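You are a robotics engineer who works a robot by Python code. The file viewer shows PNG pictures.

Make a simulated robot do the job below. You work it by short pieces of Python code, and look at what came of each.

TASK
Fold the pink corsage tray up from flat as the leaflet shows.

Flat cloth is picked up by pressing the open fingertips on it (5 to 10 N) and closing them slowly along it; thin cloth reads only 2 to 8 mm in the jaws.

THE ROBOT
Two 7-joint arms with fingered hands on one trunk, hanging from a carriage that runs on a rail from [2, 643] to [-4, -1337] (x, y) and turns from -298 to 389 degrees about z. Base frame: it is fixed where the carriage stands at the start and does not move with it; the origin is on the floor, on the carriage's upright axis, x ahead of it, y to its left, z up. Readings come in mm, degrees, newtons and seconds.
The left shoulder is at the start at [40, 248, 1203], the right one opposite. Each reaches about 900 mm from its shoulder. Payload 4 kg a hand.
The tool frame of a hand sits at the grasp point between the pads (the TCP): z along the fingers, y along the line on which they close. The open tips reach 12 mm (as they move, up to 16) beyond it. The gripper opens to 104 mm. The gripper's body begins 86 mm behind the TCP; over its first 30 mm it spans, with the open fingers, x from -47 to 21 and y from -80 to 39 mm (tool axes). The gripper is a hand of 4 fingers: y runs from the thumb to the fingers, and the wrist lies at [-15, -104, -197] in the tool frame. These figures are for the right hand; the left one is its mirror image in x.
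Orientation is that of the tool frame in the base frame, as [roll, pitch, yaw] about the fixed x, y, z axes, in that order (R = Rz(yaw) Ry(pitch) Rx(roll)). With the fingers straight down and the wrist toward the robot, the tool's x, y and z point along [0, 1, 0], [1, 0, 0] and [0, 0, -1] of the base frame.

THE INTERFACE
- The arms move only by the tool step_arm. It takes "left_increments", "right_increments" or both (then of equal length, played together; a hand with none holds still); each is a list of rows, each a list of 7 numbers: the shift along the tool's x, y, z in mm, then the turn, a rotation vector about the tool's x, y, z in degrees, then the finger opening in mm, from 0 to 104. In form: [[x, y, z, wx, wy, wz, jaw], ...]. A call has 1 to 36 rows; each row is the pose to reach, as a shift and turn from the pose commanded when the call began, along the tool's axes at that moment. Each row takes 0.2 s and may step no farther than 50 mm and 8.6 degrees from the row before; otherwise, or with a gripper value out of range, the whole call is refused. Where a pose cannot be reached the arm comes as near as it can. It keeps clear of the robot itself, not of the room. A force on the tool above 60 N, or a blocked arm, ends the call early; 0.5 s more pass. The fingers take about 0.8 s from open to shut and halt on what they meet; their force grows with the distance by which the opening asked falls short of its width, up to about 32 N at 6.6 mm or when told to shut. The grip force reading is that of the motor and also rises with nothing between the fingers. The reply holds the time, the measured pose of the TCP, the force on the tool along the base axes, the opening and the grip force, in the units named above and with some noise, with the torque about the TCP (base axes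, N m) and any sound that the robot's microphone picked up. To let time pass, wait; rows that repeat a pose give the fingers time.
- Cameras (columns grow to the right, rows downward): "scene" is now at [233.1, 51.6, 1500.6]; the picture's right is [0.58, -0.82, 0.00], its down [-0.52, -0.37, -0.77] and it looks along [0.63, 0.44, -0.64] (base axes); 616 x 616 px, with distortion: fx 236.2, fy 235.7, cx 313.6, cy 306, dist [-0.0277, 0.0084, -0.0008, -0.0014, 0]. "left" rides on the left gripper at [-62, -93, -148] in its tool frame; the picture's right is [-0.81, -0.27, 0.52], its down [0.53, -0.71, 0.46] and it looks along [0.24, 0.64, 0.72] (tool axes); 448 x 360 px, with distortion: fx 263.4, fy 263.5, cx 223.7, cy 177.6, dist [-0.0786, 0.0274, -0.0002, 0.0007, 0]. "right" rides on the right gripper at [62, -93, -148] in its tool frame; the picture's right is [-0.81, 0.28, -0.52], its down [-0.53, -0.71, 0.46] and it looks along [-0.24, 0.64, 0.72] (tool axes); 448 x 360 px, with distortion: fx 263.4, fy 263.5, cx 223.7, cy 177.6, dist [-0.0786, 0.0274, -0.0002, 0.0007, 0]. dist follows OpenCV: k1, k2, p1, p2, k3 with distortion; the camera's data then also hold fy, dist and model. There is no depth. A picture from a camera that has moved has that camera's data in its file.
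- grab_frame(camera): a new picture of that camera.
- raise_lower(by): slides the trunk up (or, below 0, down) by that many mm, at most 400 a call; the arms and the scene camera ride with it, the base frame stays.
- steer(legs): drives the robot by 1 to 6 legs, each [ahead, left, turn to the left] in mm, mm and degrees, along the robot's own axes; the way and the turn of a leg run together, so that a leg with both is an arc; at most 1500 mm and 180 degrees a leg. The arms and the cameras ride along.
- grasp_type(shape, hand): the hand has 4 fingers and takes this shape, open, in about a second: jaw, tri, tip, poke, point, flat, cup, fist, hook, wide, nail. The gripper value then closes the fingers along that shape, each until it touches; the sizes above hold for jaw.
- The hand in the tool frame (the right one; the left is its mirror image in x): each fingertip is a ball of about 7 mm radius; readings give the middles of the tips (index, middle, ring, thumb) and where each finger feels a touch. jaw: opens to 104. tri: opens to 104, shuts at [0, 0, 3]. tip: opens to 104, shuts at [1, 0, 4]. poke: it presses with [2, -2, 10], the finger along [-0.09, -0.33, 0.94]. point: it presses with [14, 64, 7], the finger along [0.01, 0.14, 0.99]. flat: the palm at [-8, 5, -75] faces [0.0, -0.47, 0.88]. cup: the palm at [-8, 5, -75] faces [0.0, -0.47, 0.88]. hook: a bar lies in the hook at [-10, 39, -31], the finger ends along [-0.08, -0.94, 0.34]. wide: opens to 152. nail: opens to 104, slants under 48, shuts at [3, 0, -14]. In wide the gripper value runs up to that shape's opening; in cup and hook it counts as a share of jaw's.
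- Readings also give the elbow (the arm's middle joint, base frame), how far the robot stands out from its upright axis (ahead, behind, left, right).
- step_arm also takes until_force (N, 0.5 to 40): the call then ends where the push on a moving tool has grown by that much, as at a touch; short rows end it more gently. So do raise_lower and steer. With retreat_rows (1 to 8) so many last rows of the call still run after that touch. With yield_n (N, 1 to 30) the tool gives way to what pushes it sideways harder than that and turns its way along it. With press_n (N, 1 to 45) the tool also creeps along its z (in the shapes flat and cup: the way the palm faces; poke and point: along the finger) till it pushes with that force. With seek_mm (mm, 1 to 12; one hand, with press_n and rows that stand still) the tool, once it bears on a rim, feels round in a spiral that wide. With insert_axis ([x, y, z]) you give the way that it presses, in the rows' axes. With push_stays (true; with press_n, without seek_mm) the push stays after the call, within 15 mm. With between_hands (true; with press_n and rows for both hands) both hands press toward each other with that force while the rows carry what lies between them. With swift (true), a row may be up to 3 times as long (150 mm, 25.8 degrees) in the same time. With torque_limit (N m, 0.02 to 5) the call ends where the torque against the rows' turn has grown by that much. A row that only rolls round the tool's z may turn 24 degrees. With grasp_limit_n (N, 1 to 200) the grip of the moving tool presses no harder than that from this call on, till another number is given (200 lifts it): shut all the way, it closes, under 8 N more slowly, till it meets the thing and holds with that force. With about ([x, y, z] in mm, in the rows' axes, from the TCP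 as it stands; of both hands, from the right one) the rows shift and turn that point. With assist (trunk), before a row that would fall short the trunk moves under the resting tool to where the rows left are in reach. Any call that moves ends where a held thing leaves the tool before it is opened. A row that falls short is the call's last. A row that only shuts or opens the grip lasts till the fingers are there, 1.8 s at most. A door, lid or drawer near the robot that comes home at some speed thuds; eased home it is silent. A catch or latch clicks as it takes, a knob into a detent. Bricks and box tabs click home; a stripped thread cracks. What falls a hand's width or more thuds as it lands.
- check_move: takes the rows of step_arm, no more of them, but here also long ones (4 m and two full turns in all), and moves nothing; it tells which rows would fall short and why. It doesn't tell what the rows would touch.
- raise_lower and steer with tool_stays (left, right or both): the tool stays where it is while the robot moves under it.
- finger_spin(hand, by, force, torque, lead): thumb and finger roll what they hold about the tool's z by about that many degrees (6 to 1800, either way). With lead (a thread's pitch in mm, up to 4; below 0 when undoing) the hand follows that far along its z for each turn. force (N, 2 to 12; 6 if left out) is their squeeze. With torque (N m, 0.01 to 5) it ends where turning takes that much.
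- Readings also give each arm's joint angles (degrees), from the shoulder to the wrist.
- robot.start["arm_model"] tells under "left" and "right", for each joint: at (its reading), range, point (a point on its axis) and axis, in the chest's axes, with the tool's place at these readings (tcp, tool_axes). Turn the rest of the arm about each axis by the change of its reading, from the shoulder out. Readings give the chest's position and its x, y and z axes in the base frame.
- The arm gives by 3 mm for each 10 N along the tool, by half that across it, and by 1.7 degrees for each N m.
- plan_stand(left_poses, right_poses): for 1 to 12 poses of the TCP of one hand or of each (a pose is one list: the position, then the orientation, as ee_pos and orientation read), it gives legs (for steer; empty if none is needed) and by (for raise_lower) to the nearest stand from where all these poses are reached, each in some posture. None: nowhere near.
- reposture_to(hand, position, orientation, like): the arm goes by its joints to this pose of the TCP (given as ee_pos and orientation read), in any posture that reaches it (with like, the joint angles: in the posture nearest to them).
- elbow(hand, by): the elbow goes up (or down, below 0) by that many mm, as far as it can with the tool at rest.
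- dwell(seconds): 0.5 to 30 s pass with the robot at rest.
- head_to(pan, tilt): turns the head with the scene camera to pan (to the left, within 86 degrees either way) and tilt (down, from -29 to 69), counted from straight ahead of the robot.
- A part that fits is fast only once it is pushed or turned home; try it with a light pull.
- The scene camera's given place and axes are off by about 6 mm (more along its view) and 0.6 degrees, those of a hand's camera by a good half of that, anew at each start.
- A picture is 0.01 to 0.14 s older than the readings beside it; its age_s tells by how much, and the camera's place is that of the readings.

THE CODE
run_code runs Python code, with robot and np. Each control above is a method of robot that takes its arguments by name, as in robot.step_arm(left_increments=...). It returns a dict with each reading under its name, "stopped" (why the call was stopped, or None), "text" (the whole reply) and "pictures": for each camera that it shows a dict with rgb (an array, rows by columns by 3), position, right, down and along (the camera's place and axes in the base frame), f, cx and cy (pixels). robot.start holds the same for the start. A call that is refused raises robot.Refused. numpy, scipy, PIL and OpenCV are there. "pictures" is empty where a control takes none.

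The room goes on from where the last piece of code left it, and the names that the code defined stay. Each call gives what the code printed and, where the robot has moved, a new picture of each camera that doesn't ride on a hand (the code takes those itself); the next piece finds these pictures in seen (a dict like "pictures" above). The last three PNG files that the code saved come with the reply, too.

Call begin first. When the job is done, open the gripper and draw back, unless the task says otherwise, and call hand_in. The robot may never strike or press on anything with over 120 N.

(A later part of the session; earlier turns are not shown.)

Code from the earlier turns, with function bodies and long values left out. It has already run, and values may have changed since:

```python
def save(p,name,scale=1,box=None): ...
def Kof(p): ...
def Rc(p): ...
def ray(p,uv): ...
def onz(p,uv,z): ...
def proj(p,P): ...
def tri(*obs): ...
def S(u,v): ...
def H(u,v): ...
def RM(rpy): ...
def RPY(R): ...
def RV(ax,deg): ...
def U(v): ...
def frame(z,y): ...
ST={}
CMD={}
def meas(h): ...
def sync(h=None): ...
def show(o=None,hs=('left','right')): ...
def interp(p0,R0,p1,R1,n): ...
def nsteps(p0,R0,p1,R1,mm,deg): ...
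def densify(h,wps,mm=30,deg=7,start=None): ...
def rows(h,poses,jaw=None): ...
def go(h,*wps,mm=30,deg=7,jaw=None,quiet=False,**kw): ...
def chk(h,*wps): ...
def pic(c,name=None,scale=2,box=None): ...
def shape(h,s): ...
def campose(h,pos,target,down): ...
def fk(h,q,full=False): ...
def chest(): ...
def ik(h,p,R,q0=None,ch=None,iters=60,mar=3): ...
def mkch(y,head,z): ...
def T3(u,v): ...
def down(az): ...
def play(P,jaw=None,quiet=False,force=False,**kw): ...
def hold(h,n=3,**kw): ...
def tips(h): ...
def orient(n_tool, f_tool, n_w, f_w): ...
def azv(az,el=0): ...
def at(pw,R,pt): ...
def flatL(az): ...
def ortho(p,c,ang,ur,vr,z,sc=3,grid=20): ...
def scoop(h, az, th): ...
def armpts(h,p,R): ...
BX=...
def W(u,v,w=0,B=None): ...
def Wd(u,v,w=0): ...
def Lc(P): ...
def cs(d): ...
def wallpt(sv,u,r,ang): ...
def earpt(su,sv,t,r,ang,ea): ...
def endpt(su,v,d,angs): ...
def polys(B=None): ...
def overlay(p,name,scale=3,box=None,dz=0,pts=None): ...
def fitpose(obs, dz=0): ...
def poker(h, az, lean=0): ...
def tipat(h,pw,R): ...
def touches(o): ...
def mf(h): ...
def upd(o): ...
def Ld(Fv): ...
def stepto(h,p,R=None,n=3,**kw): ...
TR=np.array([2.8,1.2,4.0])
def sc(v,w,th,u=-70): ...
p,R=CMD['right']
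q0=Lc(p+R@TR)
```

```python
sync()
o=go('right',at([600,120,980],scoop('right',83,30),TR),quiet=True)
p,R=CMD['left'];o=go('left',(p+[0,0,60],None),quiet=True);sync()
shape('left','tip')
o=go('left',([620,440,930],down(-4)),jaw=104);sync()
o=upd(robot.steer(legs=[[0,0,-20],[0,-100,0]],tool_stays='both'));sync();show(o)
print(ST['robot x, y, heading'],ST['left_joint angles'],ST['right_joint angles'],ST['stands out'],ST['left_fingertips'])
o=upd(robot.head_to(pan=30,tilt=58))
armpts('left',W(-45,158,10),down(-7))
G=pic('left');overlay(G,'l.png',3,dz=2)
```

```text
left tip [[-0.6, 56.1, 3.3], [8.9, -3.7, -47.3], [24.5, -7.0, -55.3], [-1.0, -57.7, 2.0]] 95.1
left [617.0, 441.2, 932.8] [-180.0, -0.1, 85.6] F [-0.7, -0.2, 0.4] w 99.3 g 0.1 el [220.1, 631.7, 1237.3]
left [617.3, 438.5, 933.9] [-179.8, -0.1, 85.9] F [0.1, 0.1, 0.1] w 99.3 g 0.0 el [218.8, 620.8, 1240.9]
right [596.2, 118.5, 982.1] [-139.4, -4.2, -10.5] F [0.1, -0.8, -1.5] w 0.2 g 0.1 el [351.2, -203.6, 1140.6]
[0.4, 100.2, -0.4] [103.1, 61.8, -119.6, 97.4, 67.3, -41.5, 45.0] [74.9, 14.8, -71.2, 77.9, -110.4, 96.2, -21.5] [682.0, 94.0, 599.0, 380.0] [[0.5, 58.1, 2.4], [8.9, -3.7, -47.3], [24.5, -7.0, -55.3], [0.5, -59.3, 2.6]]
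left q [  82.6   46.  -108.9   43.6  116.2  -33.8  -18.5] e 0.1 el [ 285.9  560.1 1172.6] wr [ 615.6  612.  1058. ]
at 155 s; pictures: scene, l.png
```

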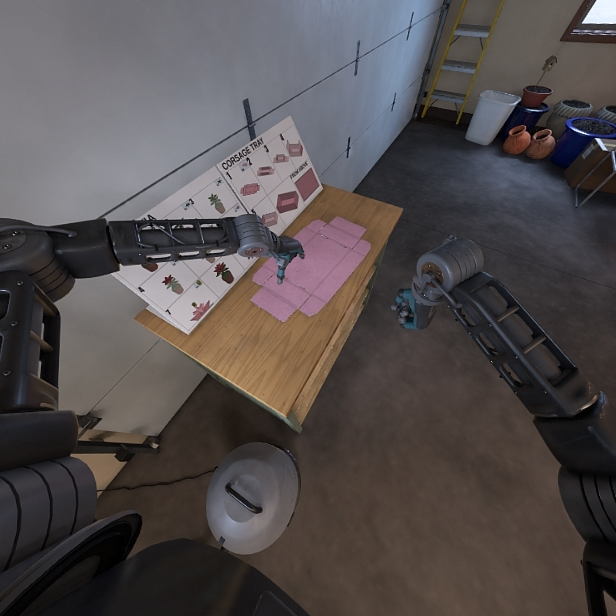

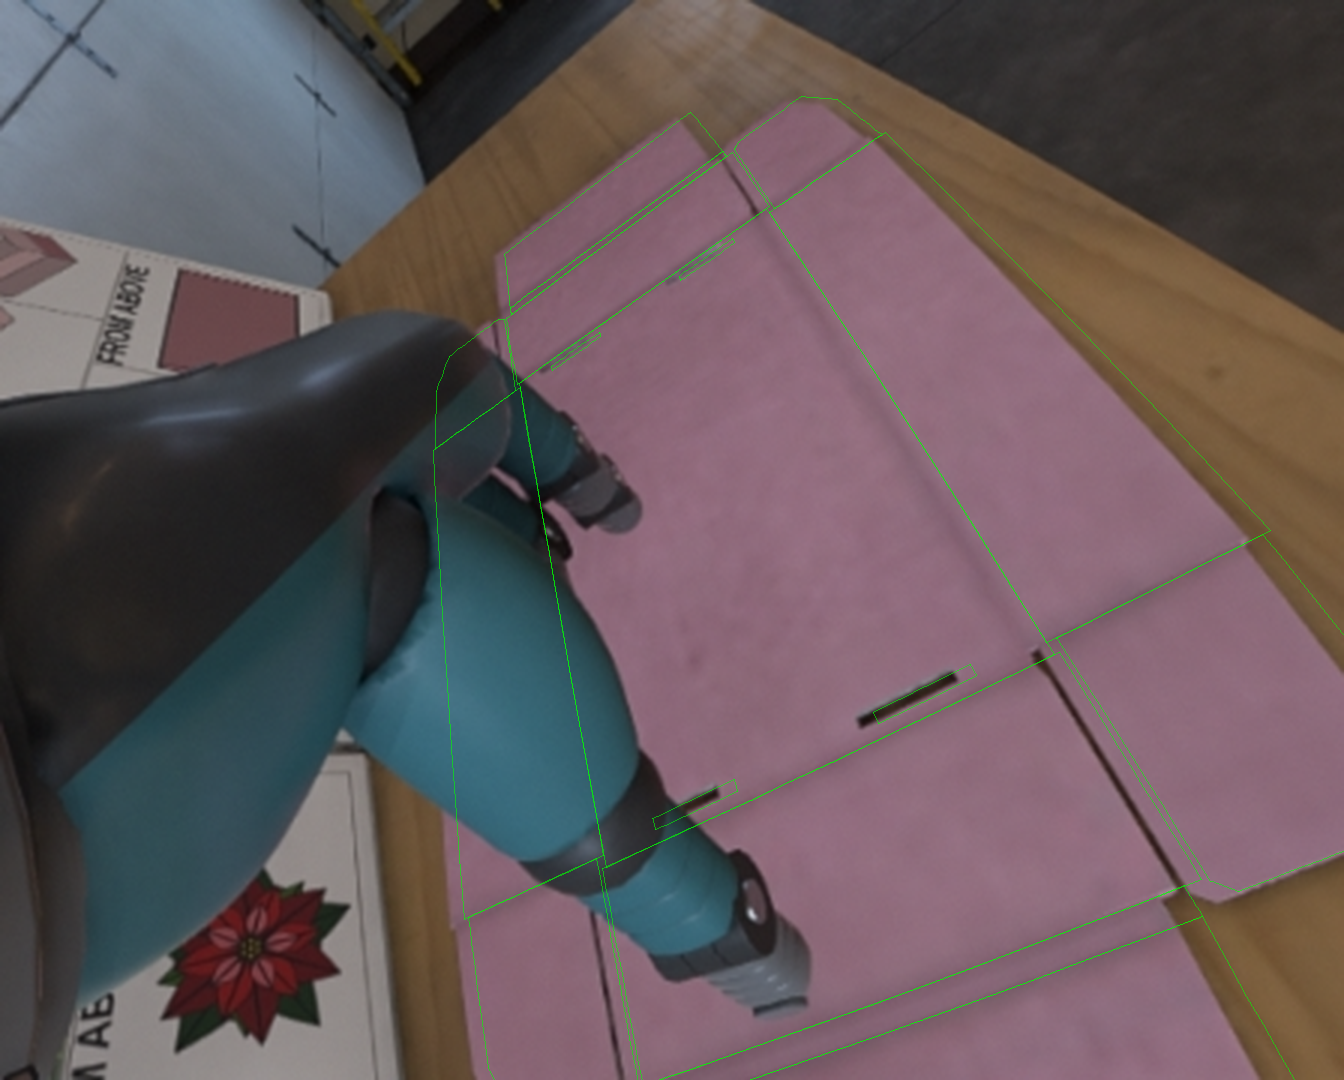

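```python
fitpose([(G,T3(1037,653),(-128,-80,0)),(G,T3(1245,541),(-126.5,-142.5,0)),(G,T3(755,212),(128,-80,0)),(G,T3(450,930),(-126.5,142.5,0))],dz=2)
print('leaf foot',onz(G,T3(385,900),852),onz(G,T3(404,1070),852),onz(G,T3(332,300),852))
print('bench edge',onz(G,T3(760,10),852),onz(G,T3(1340,308),852))
Rp=RV(Wd(1,0),15)@down(BX['a'])
MID=np.array([0.5,-0.6,2.5])
print(Rp[:,2],W(-40-59,156,10))
o=go('left',at(W(-40,120,70),Rp,MID),quiet=True);sync()
o=go('left',at(W(-40,155,22),Rp,MID),mm=10,until_force=4);print(Lc(tips('left')[0]),Lc(tips('left')[3]))
G=pic('left');overlay(G,'l.png',3,dz=2)
```

```text
pose [743.2 428.8  -6.7] res [0.8 0.6 2.8 1.2]
leaf foot [660.3 617.6 852. ] [598.4 617.8 852. ] [1160.8  616.1  852. ]
bench edge [1041.9  240.9  852. ] [642.1 234.3 852. ]
[ 0.   0.3 -1. ] [663.1 595.3 860.8]
left [719.9, 589.1, 876.4] [-179.9, -15.3, 83.3] F [0.1, -1.0, -0.3] w 99.3 g 0.2 el [282.2, 565.5, 1200.7]
[ 16.2 157.6  23.3] [-101.2  157.6   23.3]
at 160 s; pictures: scene, l.png
```

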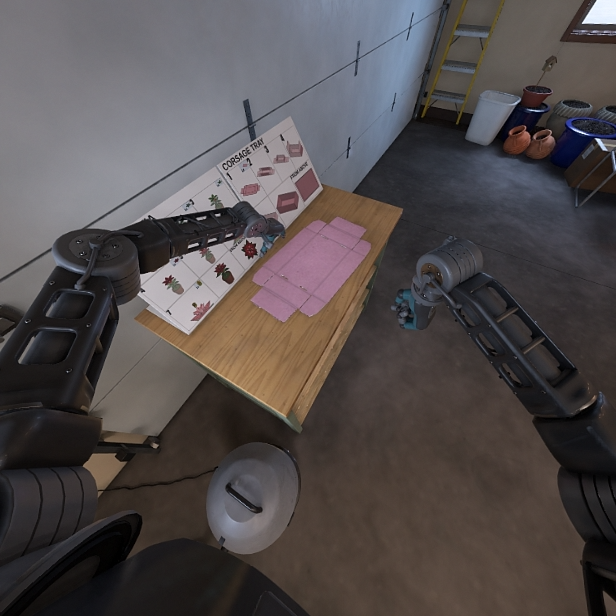

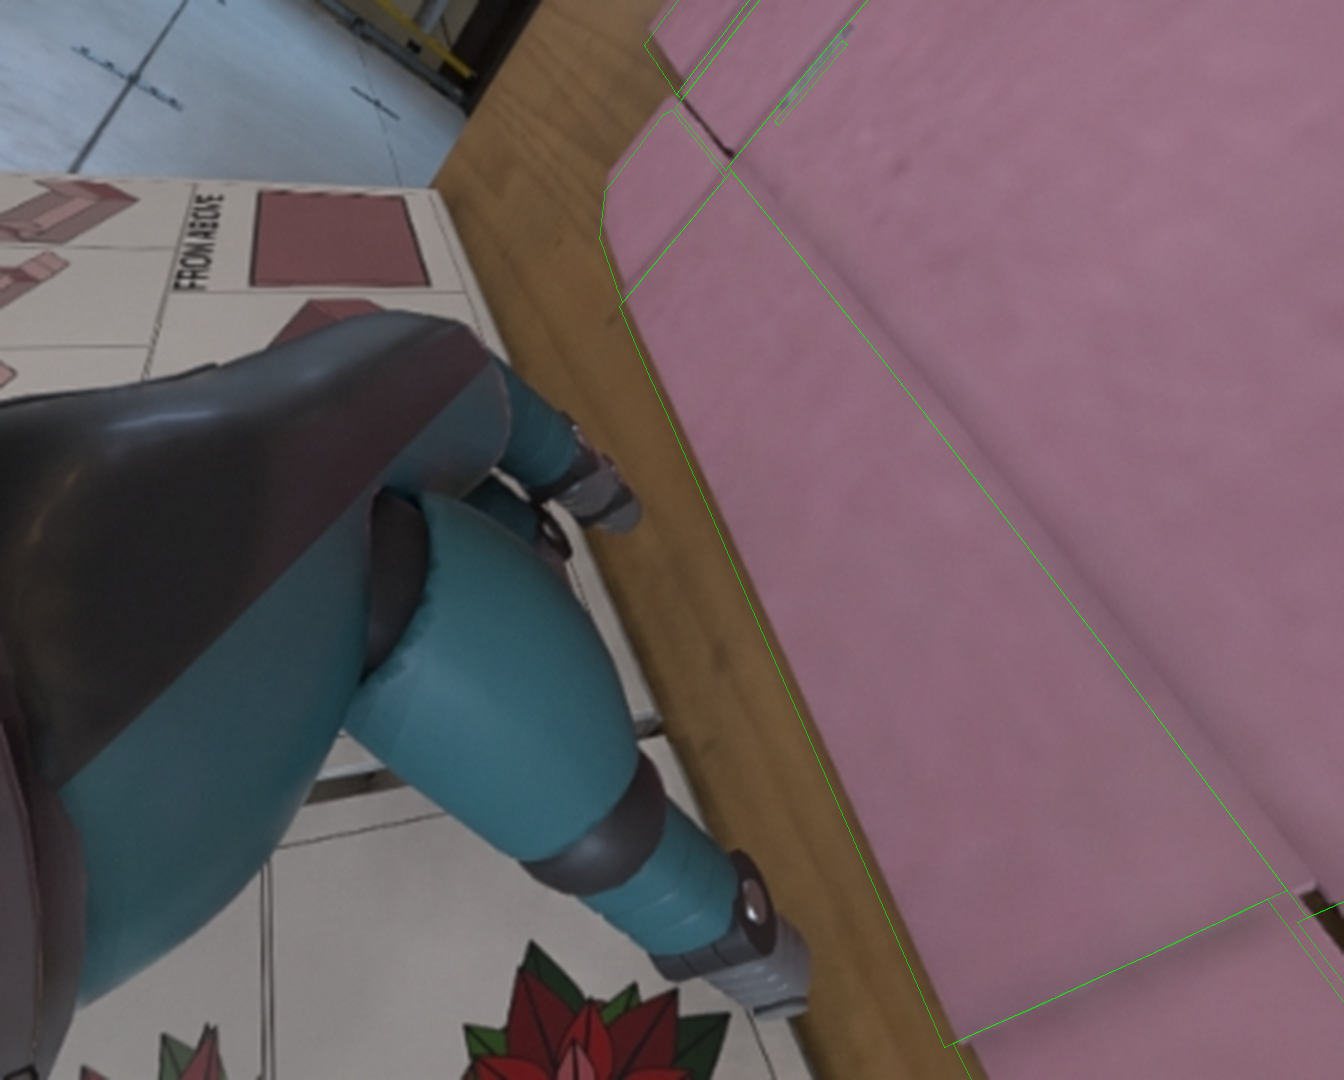

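```python
sync('left')
o=go('left',at(W(-40,154,0),Rp,MID),mm=1.5,until_force=2,quiet=True)
p,R=CMD['left'];stepto('left',p+[0,0,-1.0]);print(Lc(tips('left')[3]))
p,R=CMD['left'];stepto('left',p+Wd(0,-12));print(Lc(tips('left')[3]))
p,R=CMD['left'];o=go('left',(p+[-10,-30,0],RV([0,0,1],2)@R),mm=4);print(Lc(tips('left')))
G=pic('left');overlay(G,'l.png',3,dz=2)
```

```text
left tip [ 20.  153.1   5.1] F [-0.4 -0.1  2. ] touch [array([ 19.1, 154.3,  -1.4]), array([-104.5,  151.2,   -1.6])]  
[-97.7 154.    6.7]
left tip [ 20.3 142.    7. ] F [-0.1  1.5  3.9] touch [array([ 20.4, 140.6,  -0.3]), array([-101.8,  140.6,   -0.3])]  
[-95.4 142.1   7.3]
left [712.9, 546.3, 860.5] [179.3, -15.0, 85.3] F [0.4, 3.0, 6.1] w 84.0 g 0.1 el [284.6, 564.2, 1197.0]
  > left_touch: [[-3.5, 54.5, 9.4], -, -, [-4.7, -62.5, 8.2]]
[[ 23.3 100.5  -0.7]
 [-32.3 126.8  58. ]
 [-37.2 127.5  69.4]]
at 169 s; pictures: scene, l.png
```

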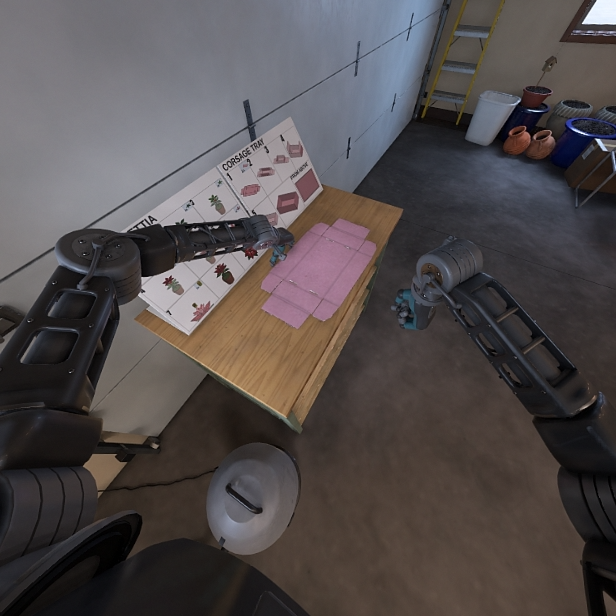

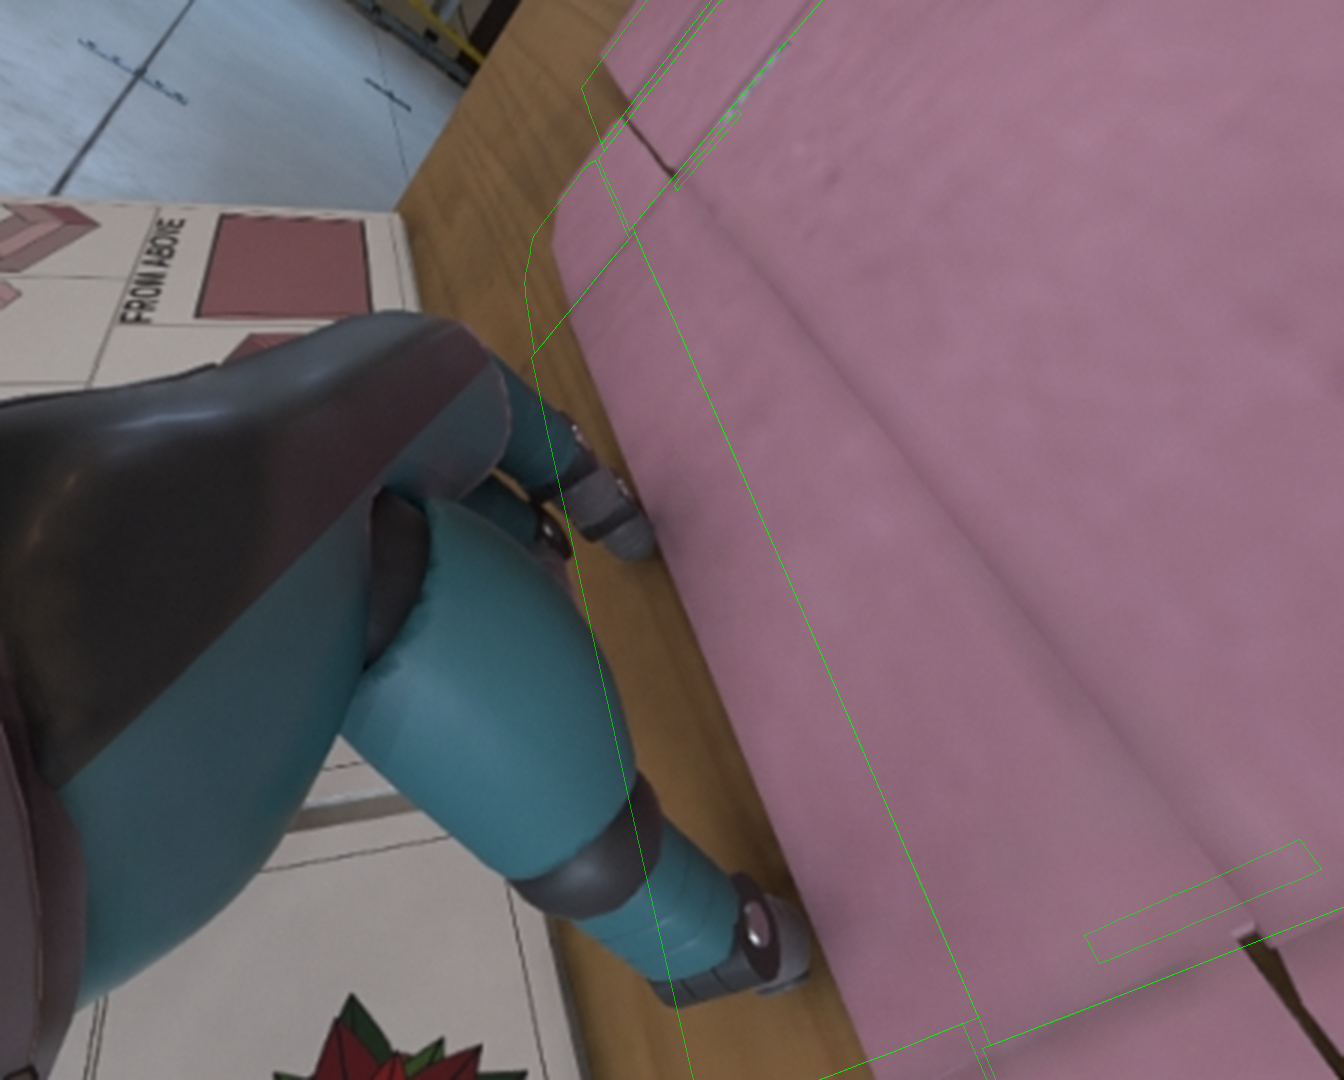

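```python
p,R=CMD['left'];o=go('left',(p+[-15,-70,0.4],RV([0,0,1],4.7)@R),mm=5);print(tips('left'))
p,R=CMD['left'];o=go('left',(p+[0,4,5],None),(p+[0,4,40],None),quiet=True);sync('left')
o=go('left',([600,400,950],down(-15)),quiet=True)
BX['c']=np.array([735,330.]);BX['a']=0
G=pic('left');overlay(G,'l.png',3,dz=2)
```

```text
left [697.4, 474.1, 860.8] [179.3, -15.0, 90.2] F [1.0, 1.9, 4.3] w 92.3 g 0.0 el [295.3, 554.0, 1200.6]
  > left_touch: [[-4.3, 53.5, 9.9], -, -, -]
[[746.  474.2 856.5]
 [693.1 470.5 908.7]
 [689.7 483.4 920.5]
 [638.4 475.3 858.5]]
at 179 s; pictures: scene, l.png
```

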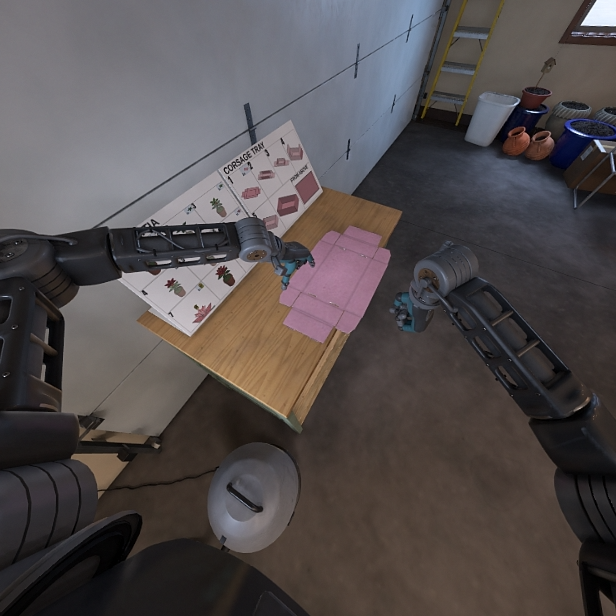

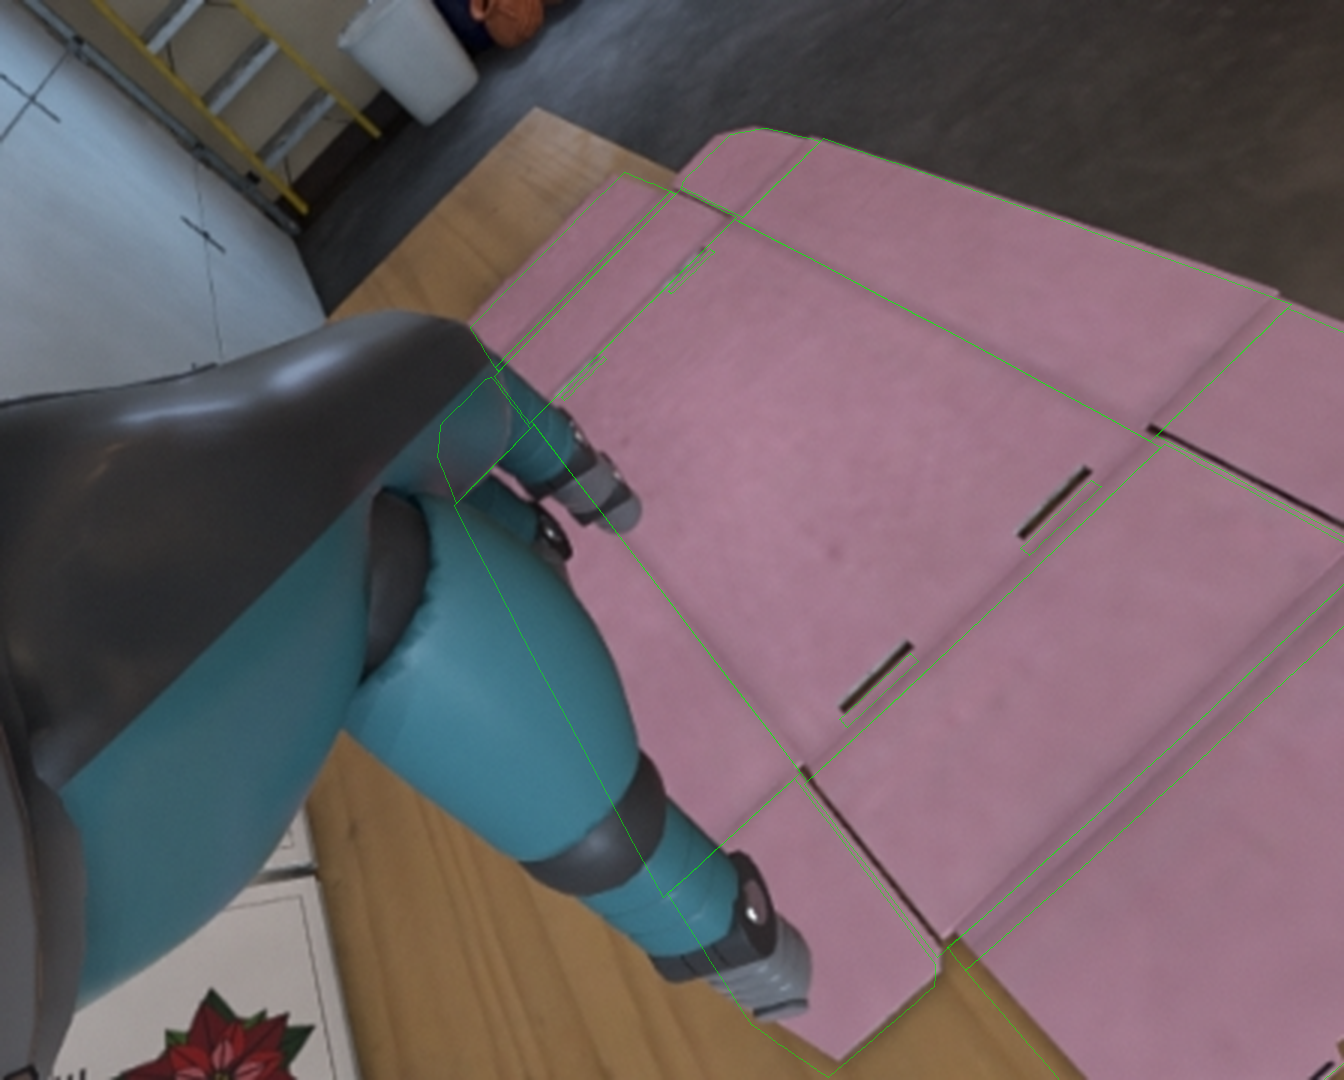

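```python
fitpose([(G,T3(1149,428),(-128,-80,0)),(G,T3(1277,292),(-126.5,-142.5,0)),(G,T3(803,768),(-128,80,0)),(G,T3(734,212),(128,-80,0))],dz=2)
lib4=r'''
def spheres(h,p,R,q0=None):
    q,e,pts=ik(h,p,R,q0);m=-1 if h=='left' else 1;S_=[]
    for t in np.linspace(.3,1,4): S_.append((pts[1]+(pts[3]-pts[1])*t,62,'upper'))
    for t in np.linspace(.15,1,7): S_.append((pts[3]+(pts[5]-pts[3])*t,52-10*t,'fore'))
    for loc,r_,n in [((-15,-70,-152),32,'wr'),((-13,-45,-120),32,'palm'),((-12,-12,-98),32,'palm'),((-12,15,-80),30,'palm'),((62,-93,-148),22,'cam'),((30,-85,-160),14,'cam'),((5,-38,-75),18,'thumb')]:
        S_.append((p+R@(np.array(loc)*[m,1,1]),r_,n))
    for t in ST[h+'_fingertips']: S_.append((p+R@np.array(t),8,'tip'))
    return q,e,S_
def d_leaf(P):
    a=np.array([617,850.]);b=np.array([752,1125.]);x=P[1:];t=np.clip((x-a)@(b-a)/((b-a)@(b-a)),0,1);d=np.linalg.norm(x-a-t*(b-a))
    return np.hypot(d,max(0,300-P[0]))
def d_bench(P):
    d=np.array([max(255-P[0],0),max(236-P[1],0),max(P[2]-850,0)]);return np.linalg.norm(d)
def clear(h,poses,other=None,step=1):
    g='left' if h=='right' else 'right';_,_,So=spheres(g,*(other or meas(g)));q=None;best={}
    for i,(p,R) in list(enumerate(poses))[::step]:
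        q,e,S_=spheres(h,p,R,q)
        c={'leaf':min((d_leaf(P)-r_,n) for P,r_,n in S_),'bench':min((d_bench(P)-r_,n) for P,r_,n in S_ if n!='tip'),'wall':min((900-P[1]-r_,n) for P,r_,n in S_),
           'arm':min((np.linalg.norm(P-P2)-r_-r2,n+'/'+n2) for P,r_,n in S_ for P2,r2,n2 in So),'ik':(-e,'')}
        for k,v in c.items():
            if k not in best or v[0]<best[k][0]: best[k]=(round(v[0]),v[1],i)
    print(h,best,'q',q.round())
'''
exec(lib4)
shape('left','poke');sync()
o=upd(robot.steer(legs=[[0,90,0],[0,0,22]],tool_stays='both'));sync();show(o)
print(ST['robot x, y, heading'],ST['left_joint angles'],ST['right_joint angles'])
o=upd(robot.head_to(pan=0,tilt=58))
TL=np.array([-2.,3.,4.])
PL=at(W(-40,45,8),poker('left',-45,-10),TL)
clear('left',[PL])
def foldpose(ang,u,r=47,sv=-1,off=8.5):
    c,s_=cs(ang);q=wallpt(sv,u,r,ang)-off*np.array([0,-sv*s_,c])
    th=np.interp(ang,[0,90,140],[-5,35,50])
    return at(W(*q),scoop('right',BX['a']+80,th),TR)
clear('right',[foldpose(a,-95) for a in range(-20,141,10)],PL)
```

```text
pose [739.3 328.4   0.5] res [0.5 1.  1.5 1.8]
left poke [[-1.2, 7.5, 5.6], [10.6, -2.9, -43.0], [25.0, -6.5, -50.1], [-10.6, 1.8, -37.8]] 0.2
left [598.2, 404.7, 950.5] [-179.7, 0.2, 75.7] F [-0.9, 1.1, 0.0] w 0.2 g 0.1 el [205.6, 627.6, 1210.0]
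right [597.0, 120.7, 982.2] [-139.4, -4.3, -10.4] F [0.9, -0.3, 0.1] w 0.2 g 0.1 el [382.2, -222.3, 1163.3]
[-1.7, 187.8, 21.7] [87.7, 19.9, -99.3, 78.3, 71.9, -46.4, 31.0] [63.3, 63.4, -63.0, 109.6, -103.2, 91.8, -15.3]
left {'leaf': (156, 'fore', 0), 'bench': (62, 'palm', 0), 'wall': (374, 'fore', 0), 'arm': (254, 'palm/tip', 0), 'ik': (-41, '', 0)} q [ 68.  -4. -73.  25. 107. -49. -57.]
right {'leaf': (330, 'tip', 16), 'bench': (76, 'palm', 0), 'wall': (544, 'fore', 16), 'arm': (80, 'thumb/palm', 16), 'ik': (0, '', 16)} q [  72.   21.  -80.   65. -115.  101.  -13.]
at 190 s; pictures: scene
```

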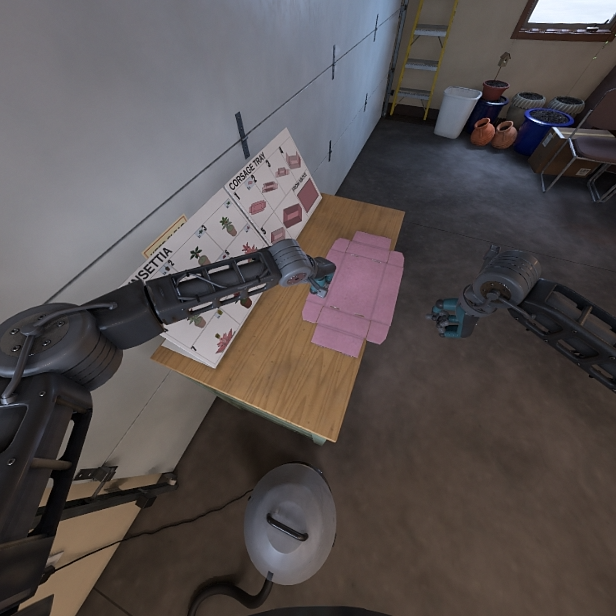

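```python
o=go('left',([520,440,1020],down(-15)),quiet=True)
shape('right','jaw');sync()
Rg=frame(azv(82),[0,0,-1])
clear('right',[(np.array([x,203,853.]),Rg) for x in (680,560,430)])
o=go('right',([670,130,900],Rg),([680,140,853],Rg),jaw=50);sync()
o=go('right',([685,203,853],Rg),mm=8,until_force=3)
print(tips('right'))
G=pic('right');overlay(G,'r.png',2)
G=pic('left');overlay(G,'l.png',2,dz=2)
```

```text
right jaw [[5.4, 56.6, 3.1], [-11.3, 52.2, 3.8], [-27.8, 53.3, 1.7], [-0.6, -58.2, 2.7]] 92.5
right {'leaf': (404, 'tip', 2), 'bench': (81, 'palm', 2), 'wall': (683, 'tip', 0), 'arm': (241, 'tip/tip', 1), 'ik': (0, '', 2)} q [  23.   74.  -68.  123. -112.   13.  -21.]
right [680.8, 142.3, 854.1] [-90.2, 0.0, -7.9] F [0.1, 1.2, 0.0] w 49.7 g 0.1 el [347.7, -213.8, 1074.4]
right [683.4, 200.2, 851.4] [-90.3, 0.1, -8.0] F [0.3, -0.3, 0.9] w 49.7 g 0.0 el [364.4, -179.4, 1065.2]
[[690.  203.2 818.7]
 [673.1 205.4 819.6]
 [657.  203.8 818.5]
 [683.9 202.6 884.3]]
at 199 s; pictures: scene, r.png, l.png
```

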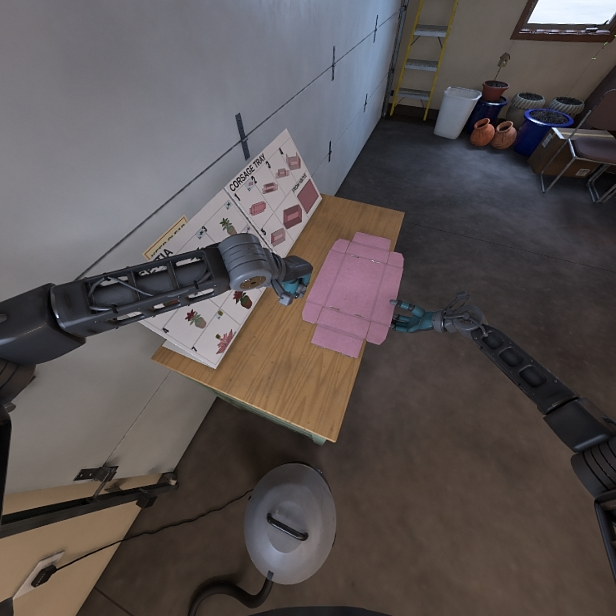

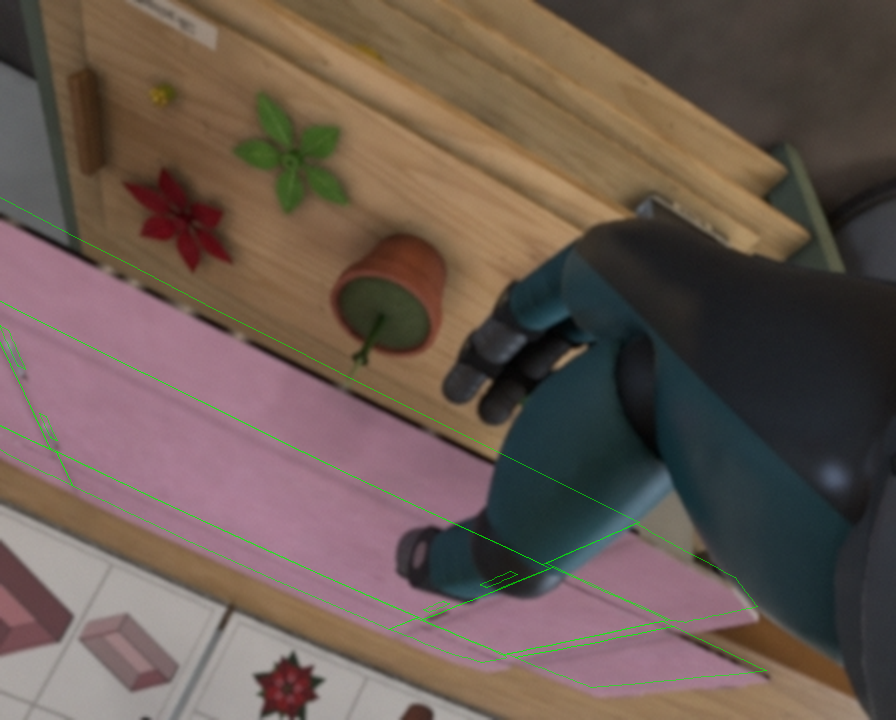

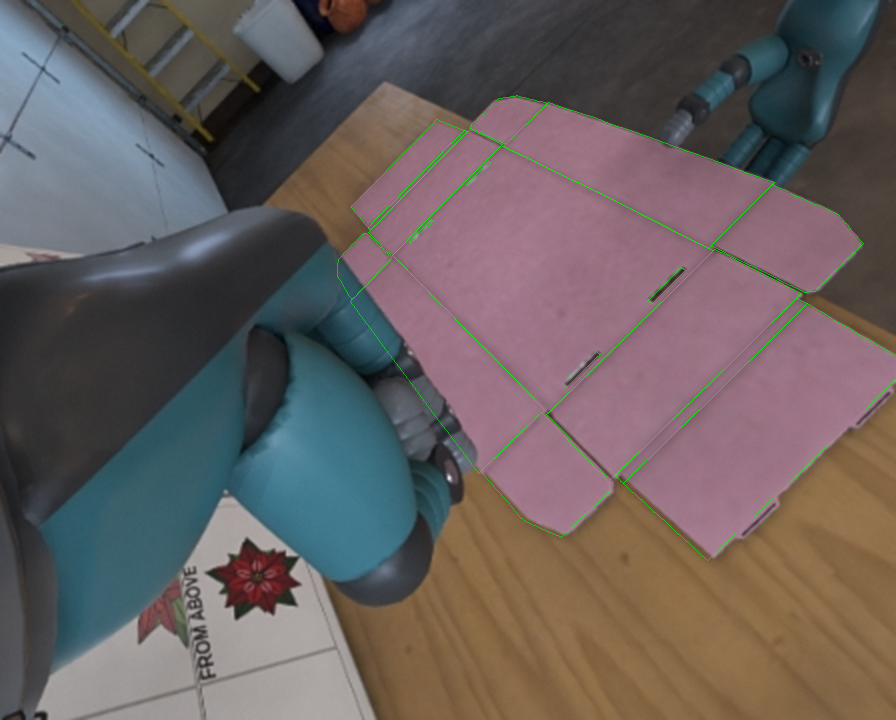

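```python
sync('right');p,R=CMD['right']
o=go('right',([p[0],205,853],Rg),quiet=True)
o=play({'right':[CMD['right']]*2},{'right':0},force=True,grasp_limit_n=12)
p,R=CMD['right']
o=go('right',(p+[-240,0,0],None),mm=12)
BX['c']=BX['c']+[-240,0]
G=pic('left');overlay(G,'l.png',2,dz=2)
Sc=pic('scene');overlay(Sc,'a.png',5,True)
```

```text
right [684.2, 206.6, 854.1] [-89.6, -0.2, -8.0] F [0.3, 0.1, 0.1] w 0.2 g 12.1 el [364.6, -177.6, 1063.1]
  > right_touch: [[6.0, -2.5, 4.0], [-10.5, -1.3, 2.5], [-27.4, -2.4, 0.1], [0.6, -5.2, 2.3]]
right [444.8, 205.7, 853.2] [-89.5, -0.2, -8.2] F [-0.7, -0.4, 0.3] w 0.2 g 12.2 el [304.4, -284.1, 1119.8]
  > right_touch: [[6.0, -1.9, 3.7], [-10.1, -1.8, 4.5], [-27.4, -3.2, 0.4], [-0.6, -4.6, 2.9]]
at 206 s; pictures: scene, l.png, a.png
```

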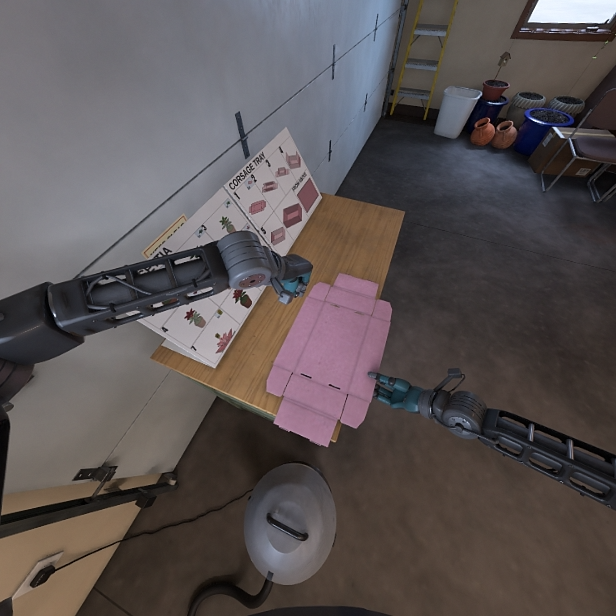

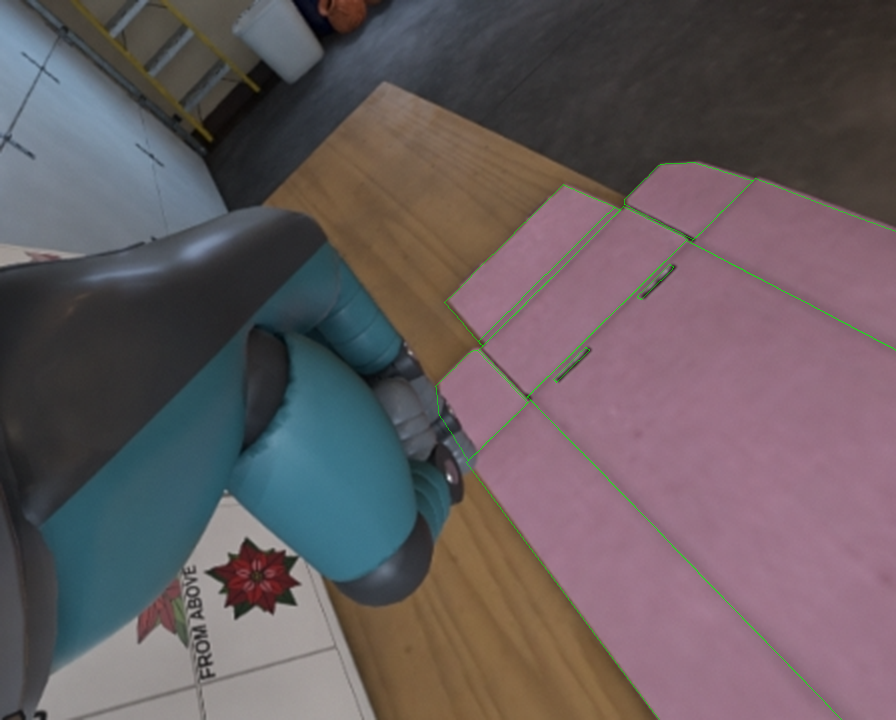

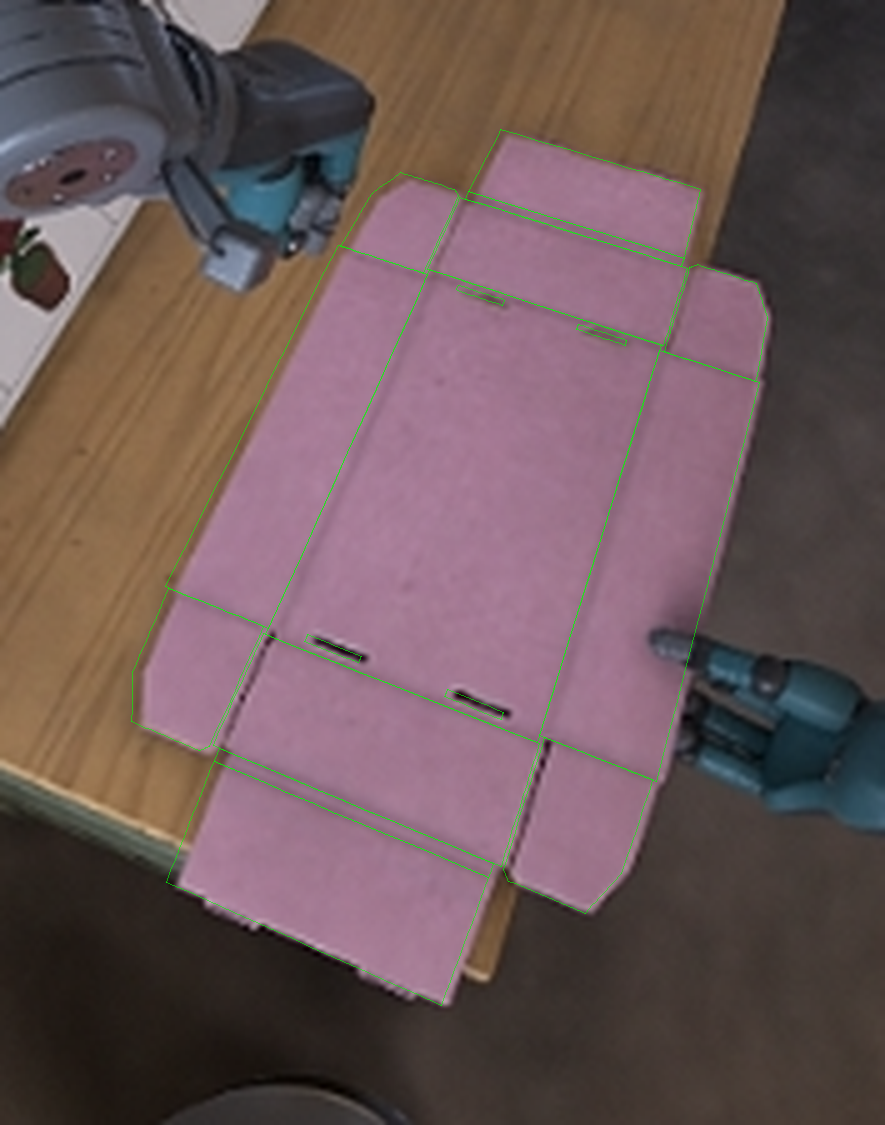

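```python
def press(h,P,R,N=10,pt=None,hover=60):
    pt=np.array(ST[h+'_fingertips'][0]) if pt is None else pt
    sync(h);go(h,at(P+[0,0,hover],R,pt),quiet=True);sync(h)
    go(h,at(P+[0,0,17],R,pt),quiet=True)
    o=go(h,at(P+[0,0,0],R,pt),mm=2,until_force=3,quiet=True)
    o=hold(h,4,press_n=N,push_stays=True,quiet=True);print(h,'holds at',Lc(tips(h)[0]),'F',mf(h))
PL=at(W(-10,45,8),poker('left',-45,-15),TL)
clear('left',[PL])
press('left',W(-10,45,0),poker('left',-45,-15),12,TL)
o=play({'right':[CMD['right']]*2},{'right':50},force=True,quiet=True)
p,R=CMD['right'];o=go('right',(p+[0,-70,0],None),quiet=True)
shape('right','poke');sync('right')
clear('right',[foldpose(a,20) for a in range(-20,141,10)])
P0=foldpose(-12,20)
o=go('right',(P0[0]+[0,-50,0],P0[1]),quiet=True);sync('right')
o=go('right',P0,mm=8,until_force=3)
print(Lc(tips('right')[0]))
G=pic('left');overlay(G,'l.png',2,dz=2)
```

```text
left {'leaf': (88, 'fore', 0), 'bench': (62, 'palm', 0), 'wall': (162, 'upper', 0), 'arm': (154, 'tip/tip', 0), 'ik': (0, '', 0)} q [  77.   32. -101.   91.   93.  -33.  -13.]
left holds at [-12.1  47.1   9.9] F [-0.1 -1.2 10.7]
right poke [[2.0, 6.4, 5.2], [-9.0, -3.4, -41.8], [-24.9, -6.8, -51.9], [11.1, -0.3, -39.6]] 0.0
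right {'leaf': (332, 'thumb', 16), 'bench': (75, 'palm', 0), 'wall': (543, 'fore', 16), 'arm': (55, 'thumb/palm', 16), 'ik': (0, '', 16)} q [  66.   27.  -78.   94. -114.  109.    8.]
right [515.4, 200.9, 836.4] [-104.0, -1.3, -14.4] F [-0.3, -0.1, 0.6] w 0.0 g 0.0 el [329.3, -258.9, 1113.1]
  > left_touch: [[-7.1, -8.8, 7.3], -, -, -]
[  17.5 -126.1  -15.7]
at 221 s; pictures: scene, l.png
```

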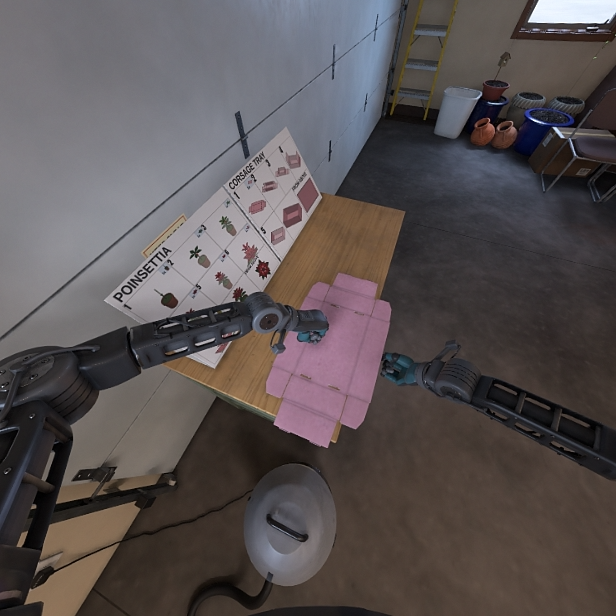

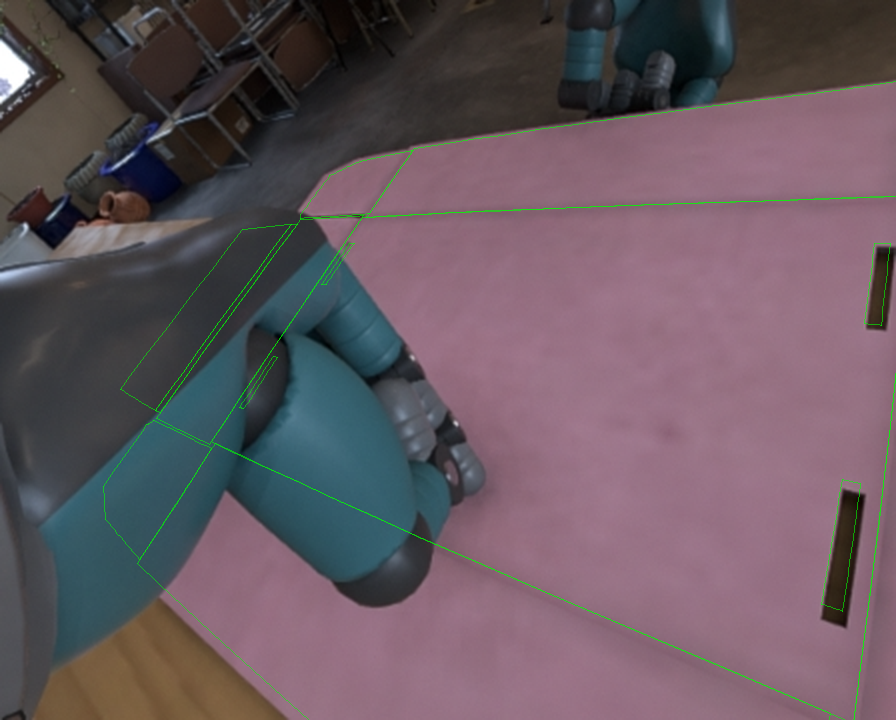

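```python
sync('right')
for a in (0,10,20,35,50,65,80,90):
    o=stepto('right',*foldpose(a,20),n=2)
    if o['stopped'] or np.linalg.norm(mf('right'))>9: break
show()
BX['wall'][-1]=a
G=pic('left');overlay(G,'l.png',2,dz=2)
Sc=pic('scene');overlay(Sc,'a.png',5,True)
```

```text
right tip [  18.8 -125.2   -6.7] F [-0.3 -0.4  0.2] touch None  
right tip [  19.  -125.6   -0.5] F [-0.6 -1.  -2. ] touch [array([  19.3, -130.3,    6.9])]  
right tip [  19.8 -126.9    8.5] F [-0.8 -0.8 -2.2] touch [array([  19.5, -131.2,   15.2])]  
right tip [  19.8 -119.7   21.1] F [-0.6 -3.7 -2.7] touch [array([  16.6, -131.9,   31.1])]  
right tip [  20.2 -113.6   30.6] F [-0.3 -2.8 -2.2] touch [array([  16.8, -129.1,   42.8])]  
right tip [  20.9 -106.3   40.3] F [ 0.8 -9.2 -0.3] touch [array([  18.6, -119.5,   56.3]), array([   0.9, -122.5,   59.7])]  
left [490.4, 380.5, 862.7] [175.8, 5.6, 44.6] F [-0.7, 5.4, 12.2] w 0.2 g 0.0 el [149.5, 674.3, 1145.8]
right [518.9, 221.2, 895.1] [-132.7, -3.5, -13.7] F [0.6, -9.9, -0.9] w 0.0 g 0.1 el [389.4, -185.3, 1107.8]
at 228 s; pictures: scene, l.png, a.png
```

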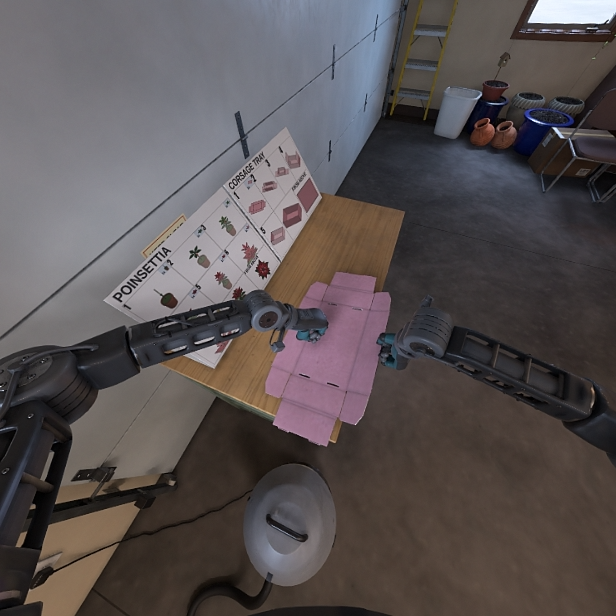

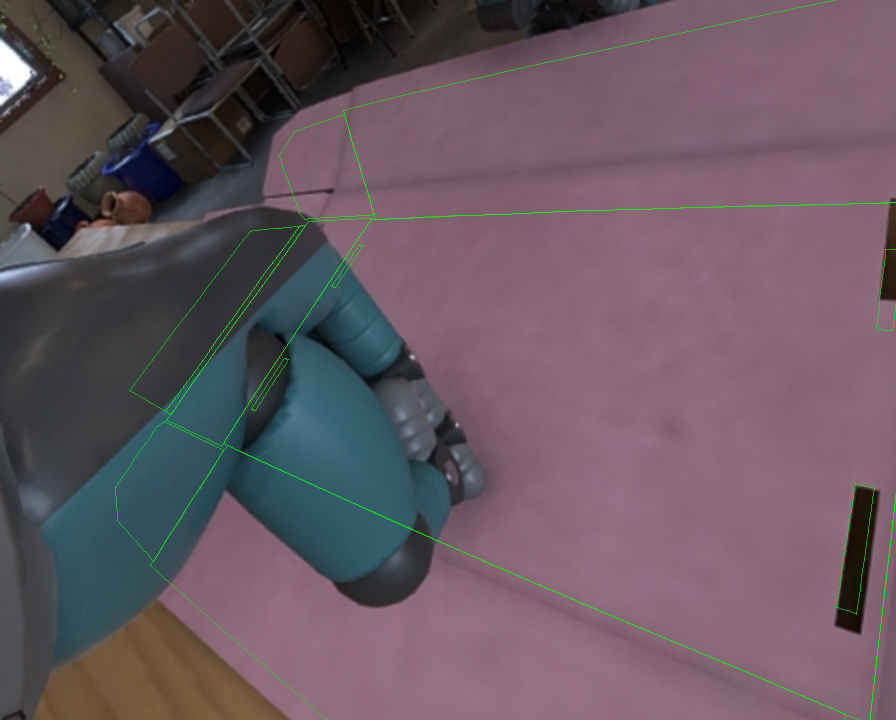

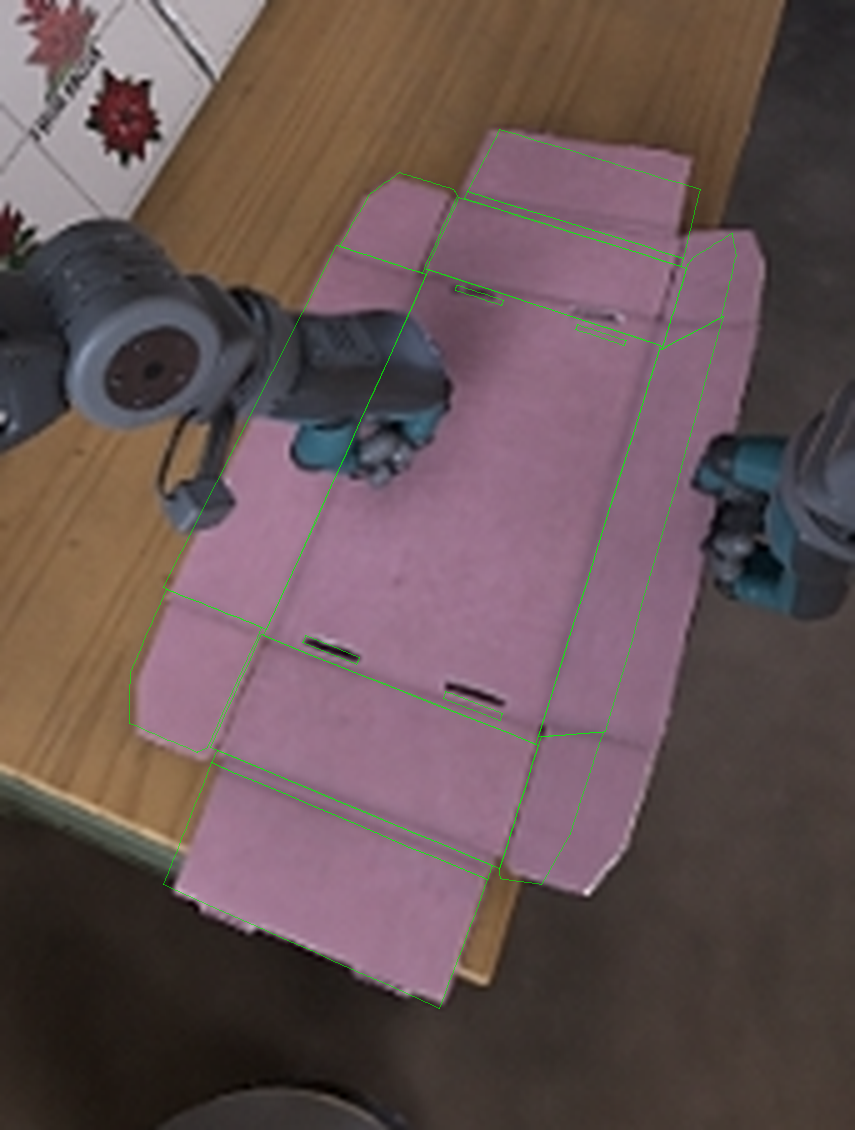

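```python
for a in (50,35,20,5,-12):
    o=stepto('right',*foldpose(a,20),n=2)
BX['wall'][-1]=10
p,R=CMD['left'];sync('left');o=go('left',(p+[0,0,40],None),quiet=True)
shape('left','poke')
G=pic('left');overlay(G,'l.png',2,dz=2)
Sc=pic('scene');overlay(Sc,'a.png',5,True)
```

```text
right tip [  20.3 -113.2   29.3] F [ 0.4  0.2 -2.3] touch [array([  16.3, -127.2,   42.9])]  
right tip [  20.5 -121.3   19.1] F [-0.1 -0.4 -2.2] touch [array([  16.5, -133.8,   28.1])]  
right tip [  20.  -123.6    6.7] F [-0.3  0.7 -1.9] touch [array([  17.7, -129.5,   13.2])]  
right tip [  19.1 -125.5   -4.6] F [-0.2  0.2 -0.5] touch [array([  20.4, -126.1,    1.8])]  
right tip [  20.8 -122.2  -13.9] F [ 0.1 -0.3  0.1] touch None  
left poke [[-1.8, 0.4, 2.6], [8.7, -3.9, -47.1], [24.7, -7.9, -55.6], [-6.0, -3.0, -40.4]] 0.2
at 237 s; pictures: scene, l.png, a.png
```

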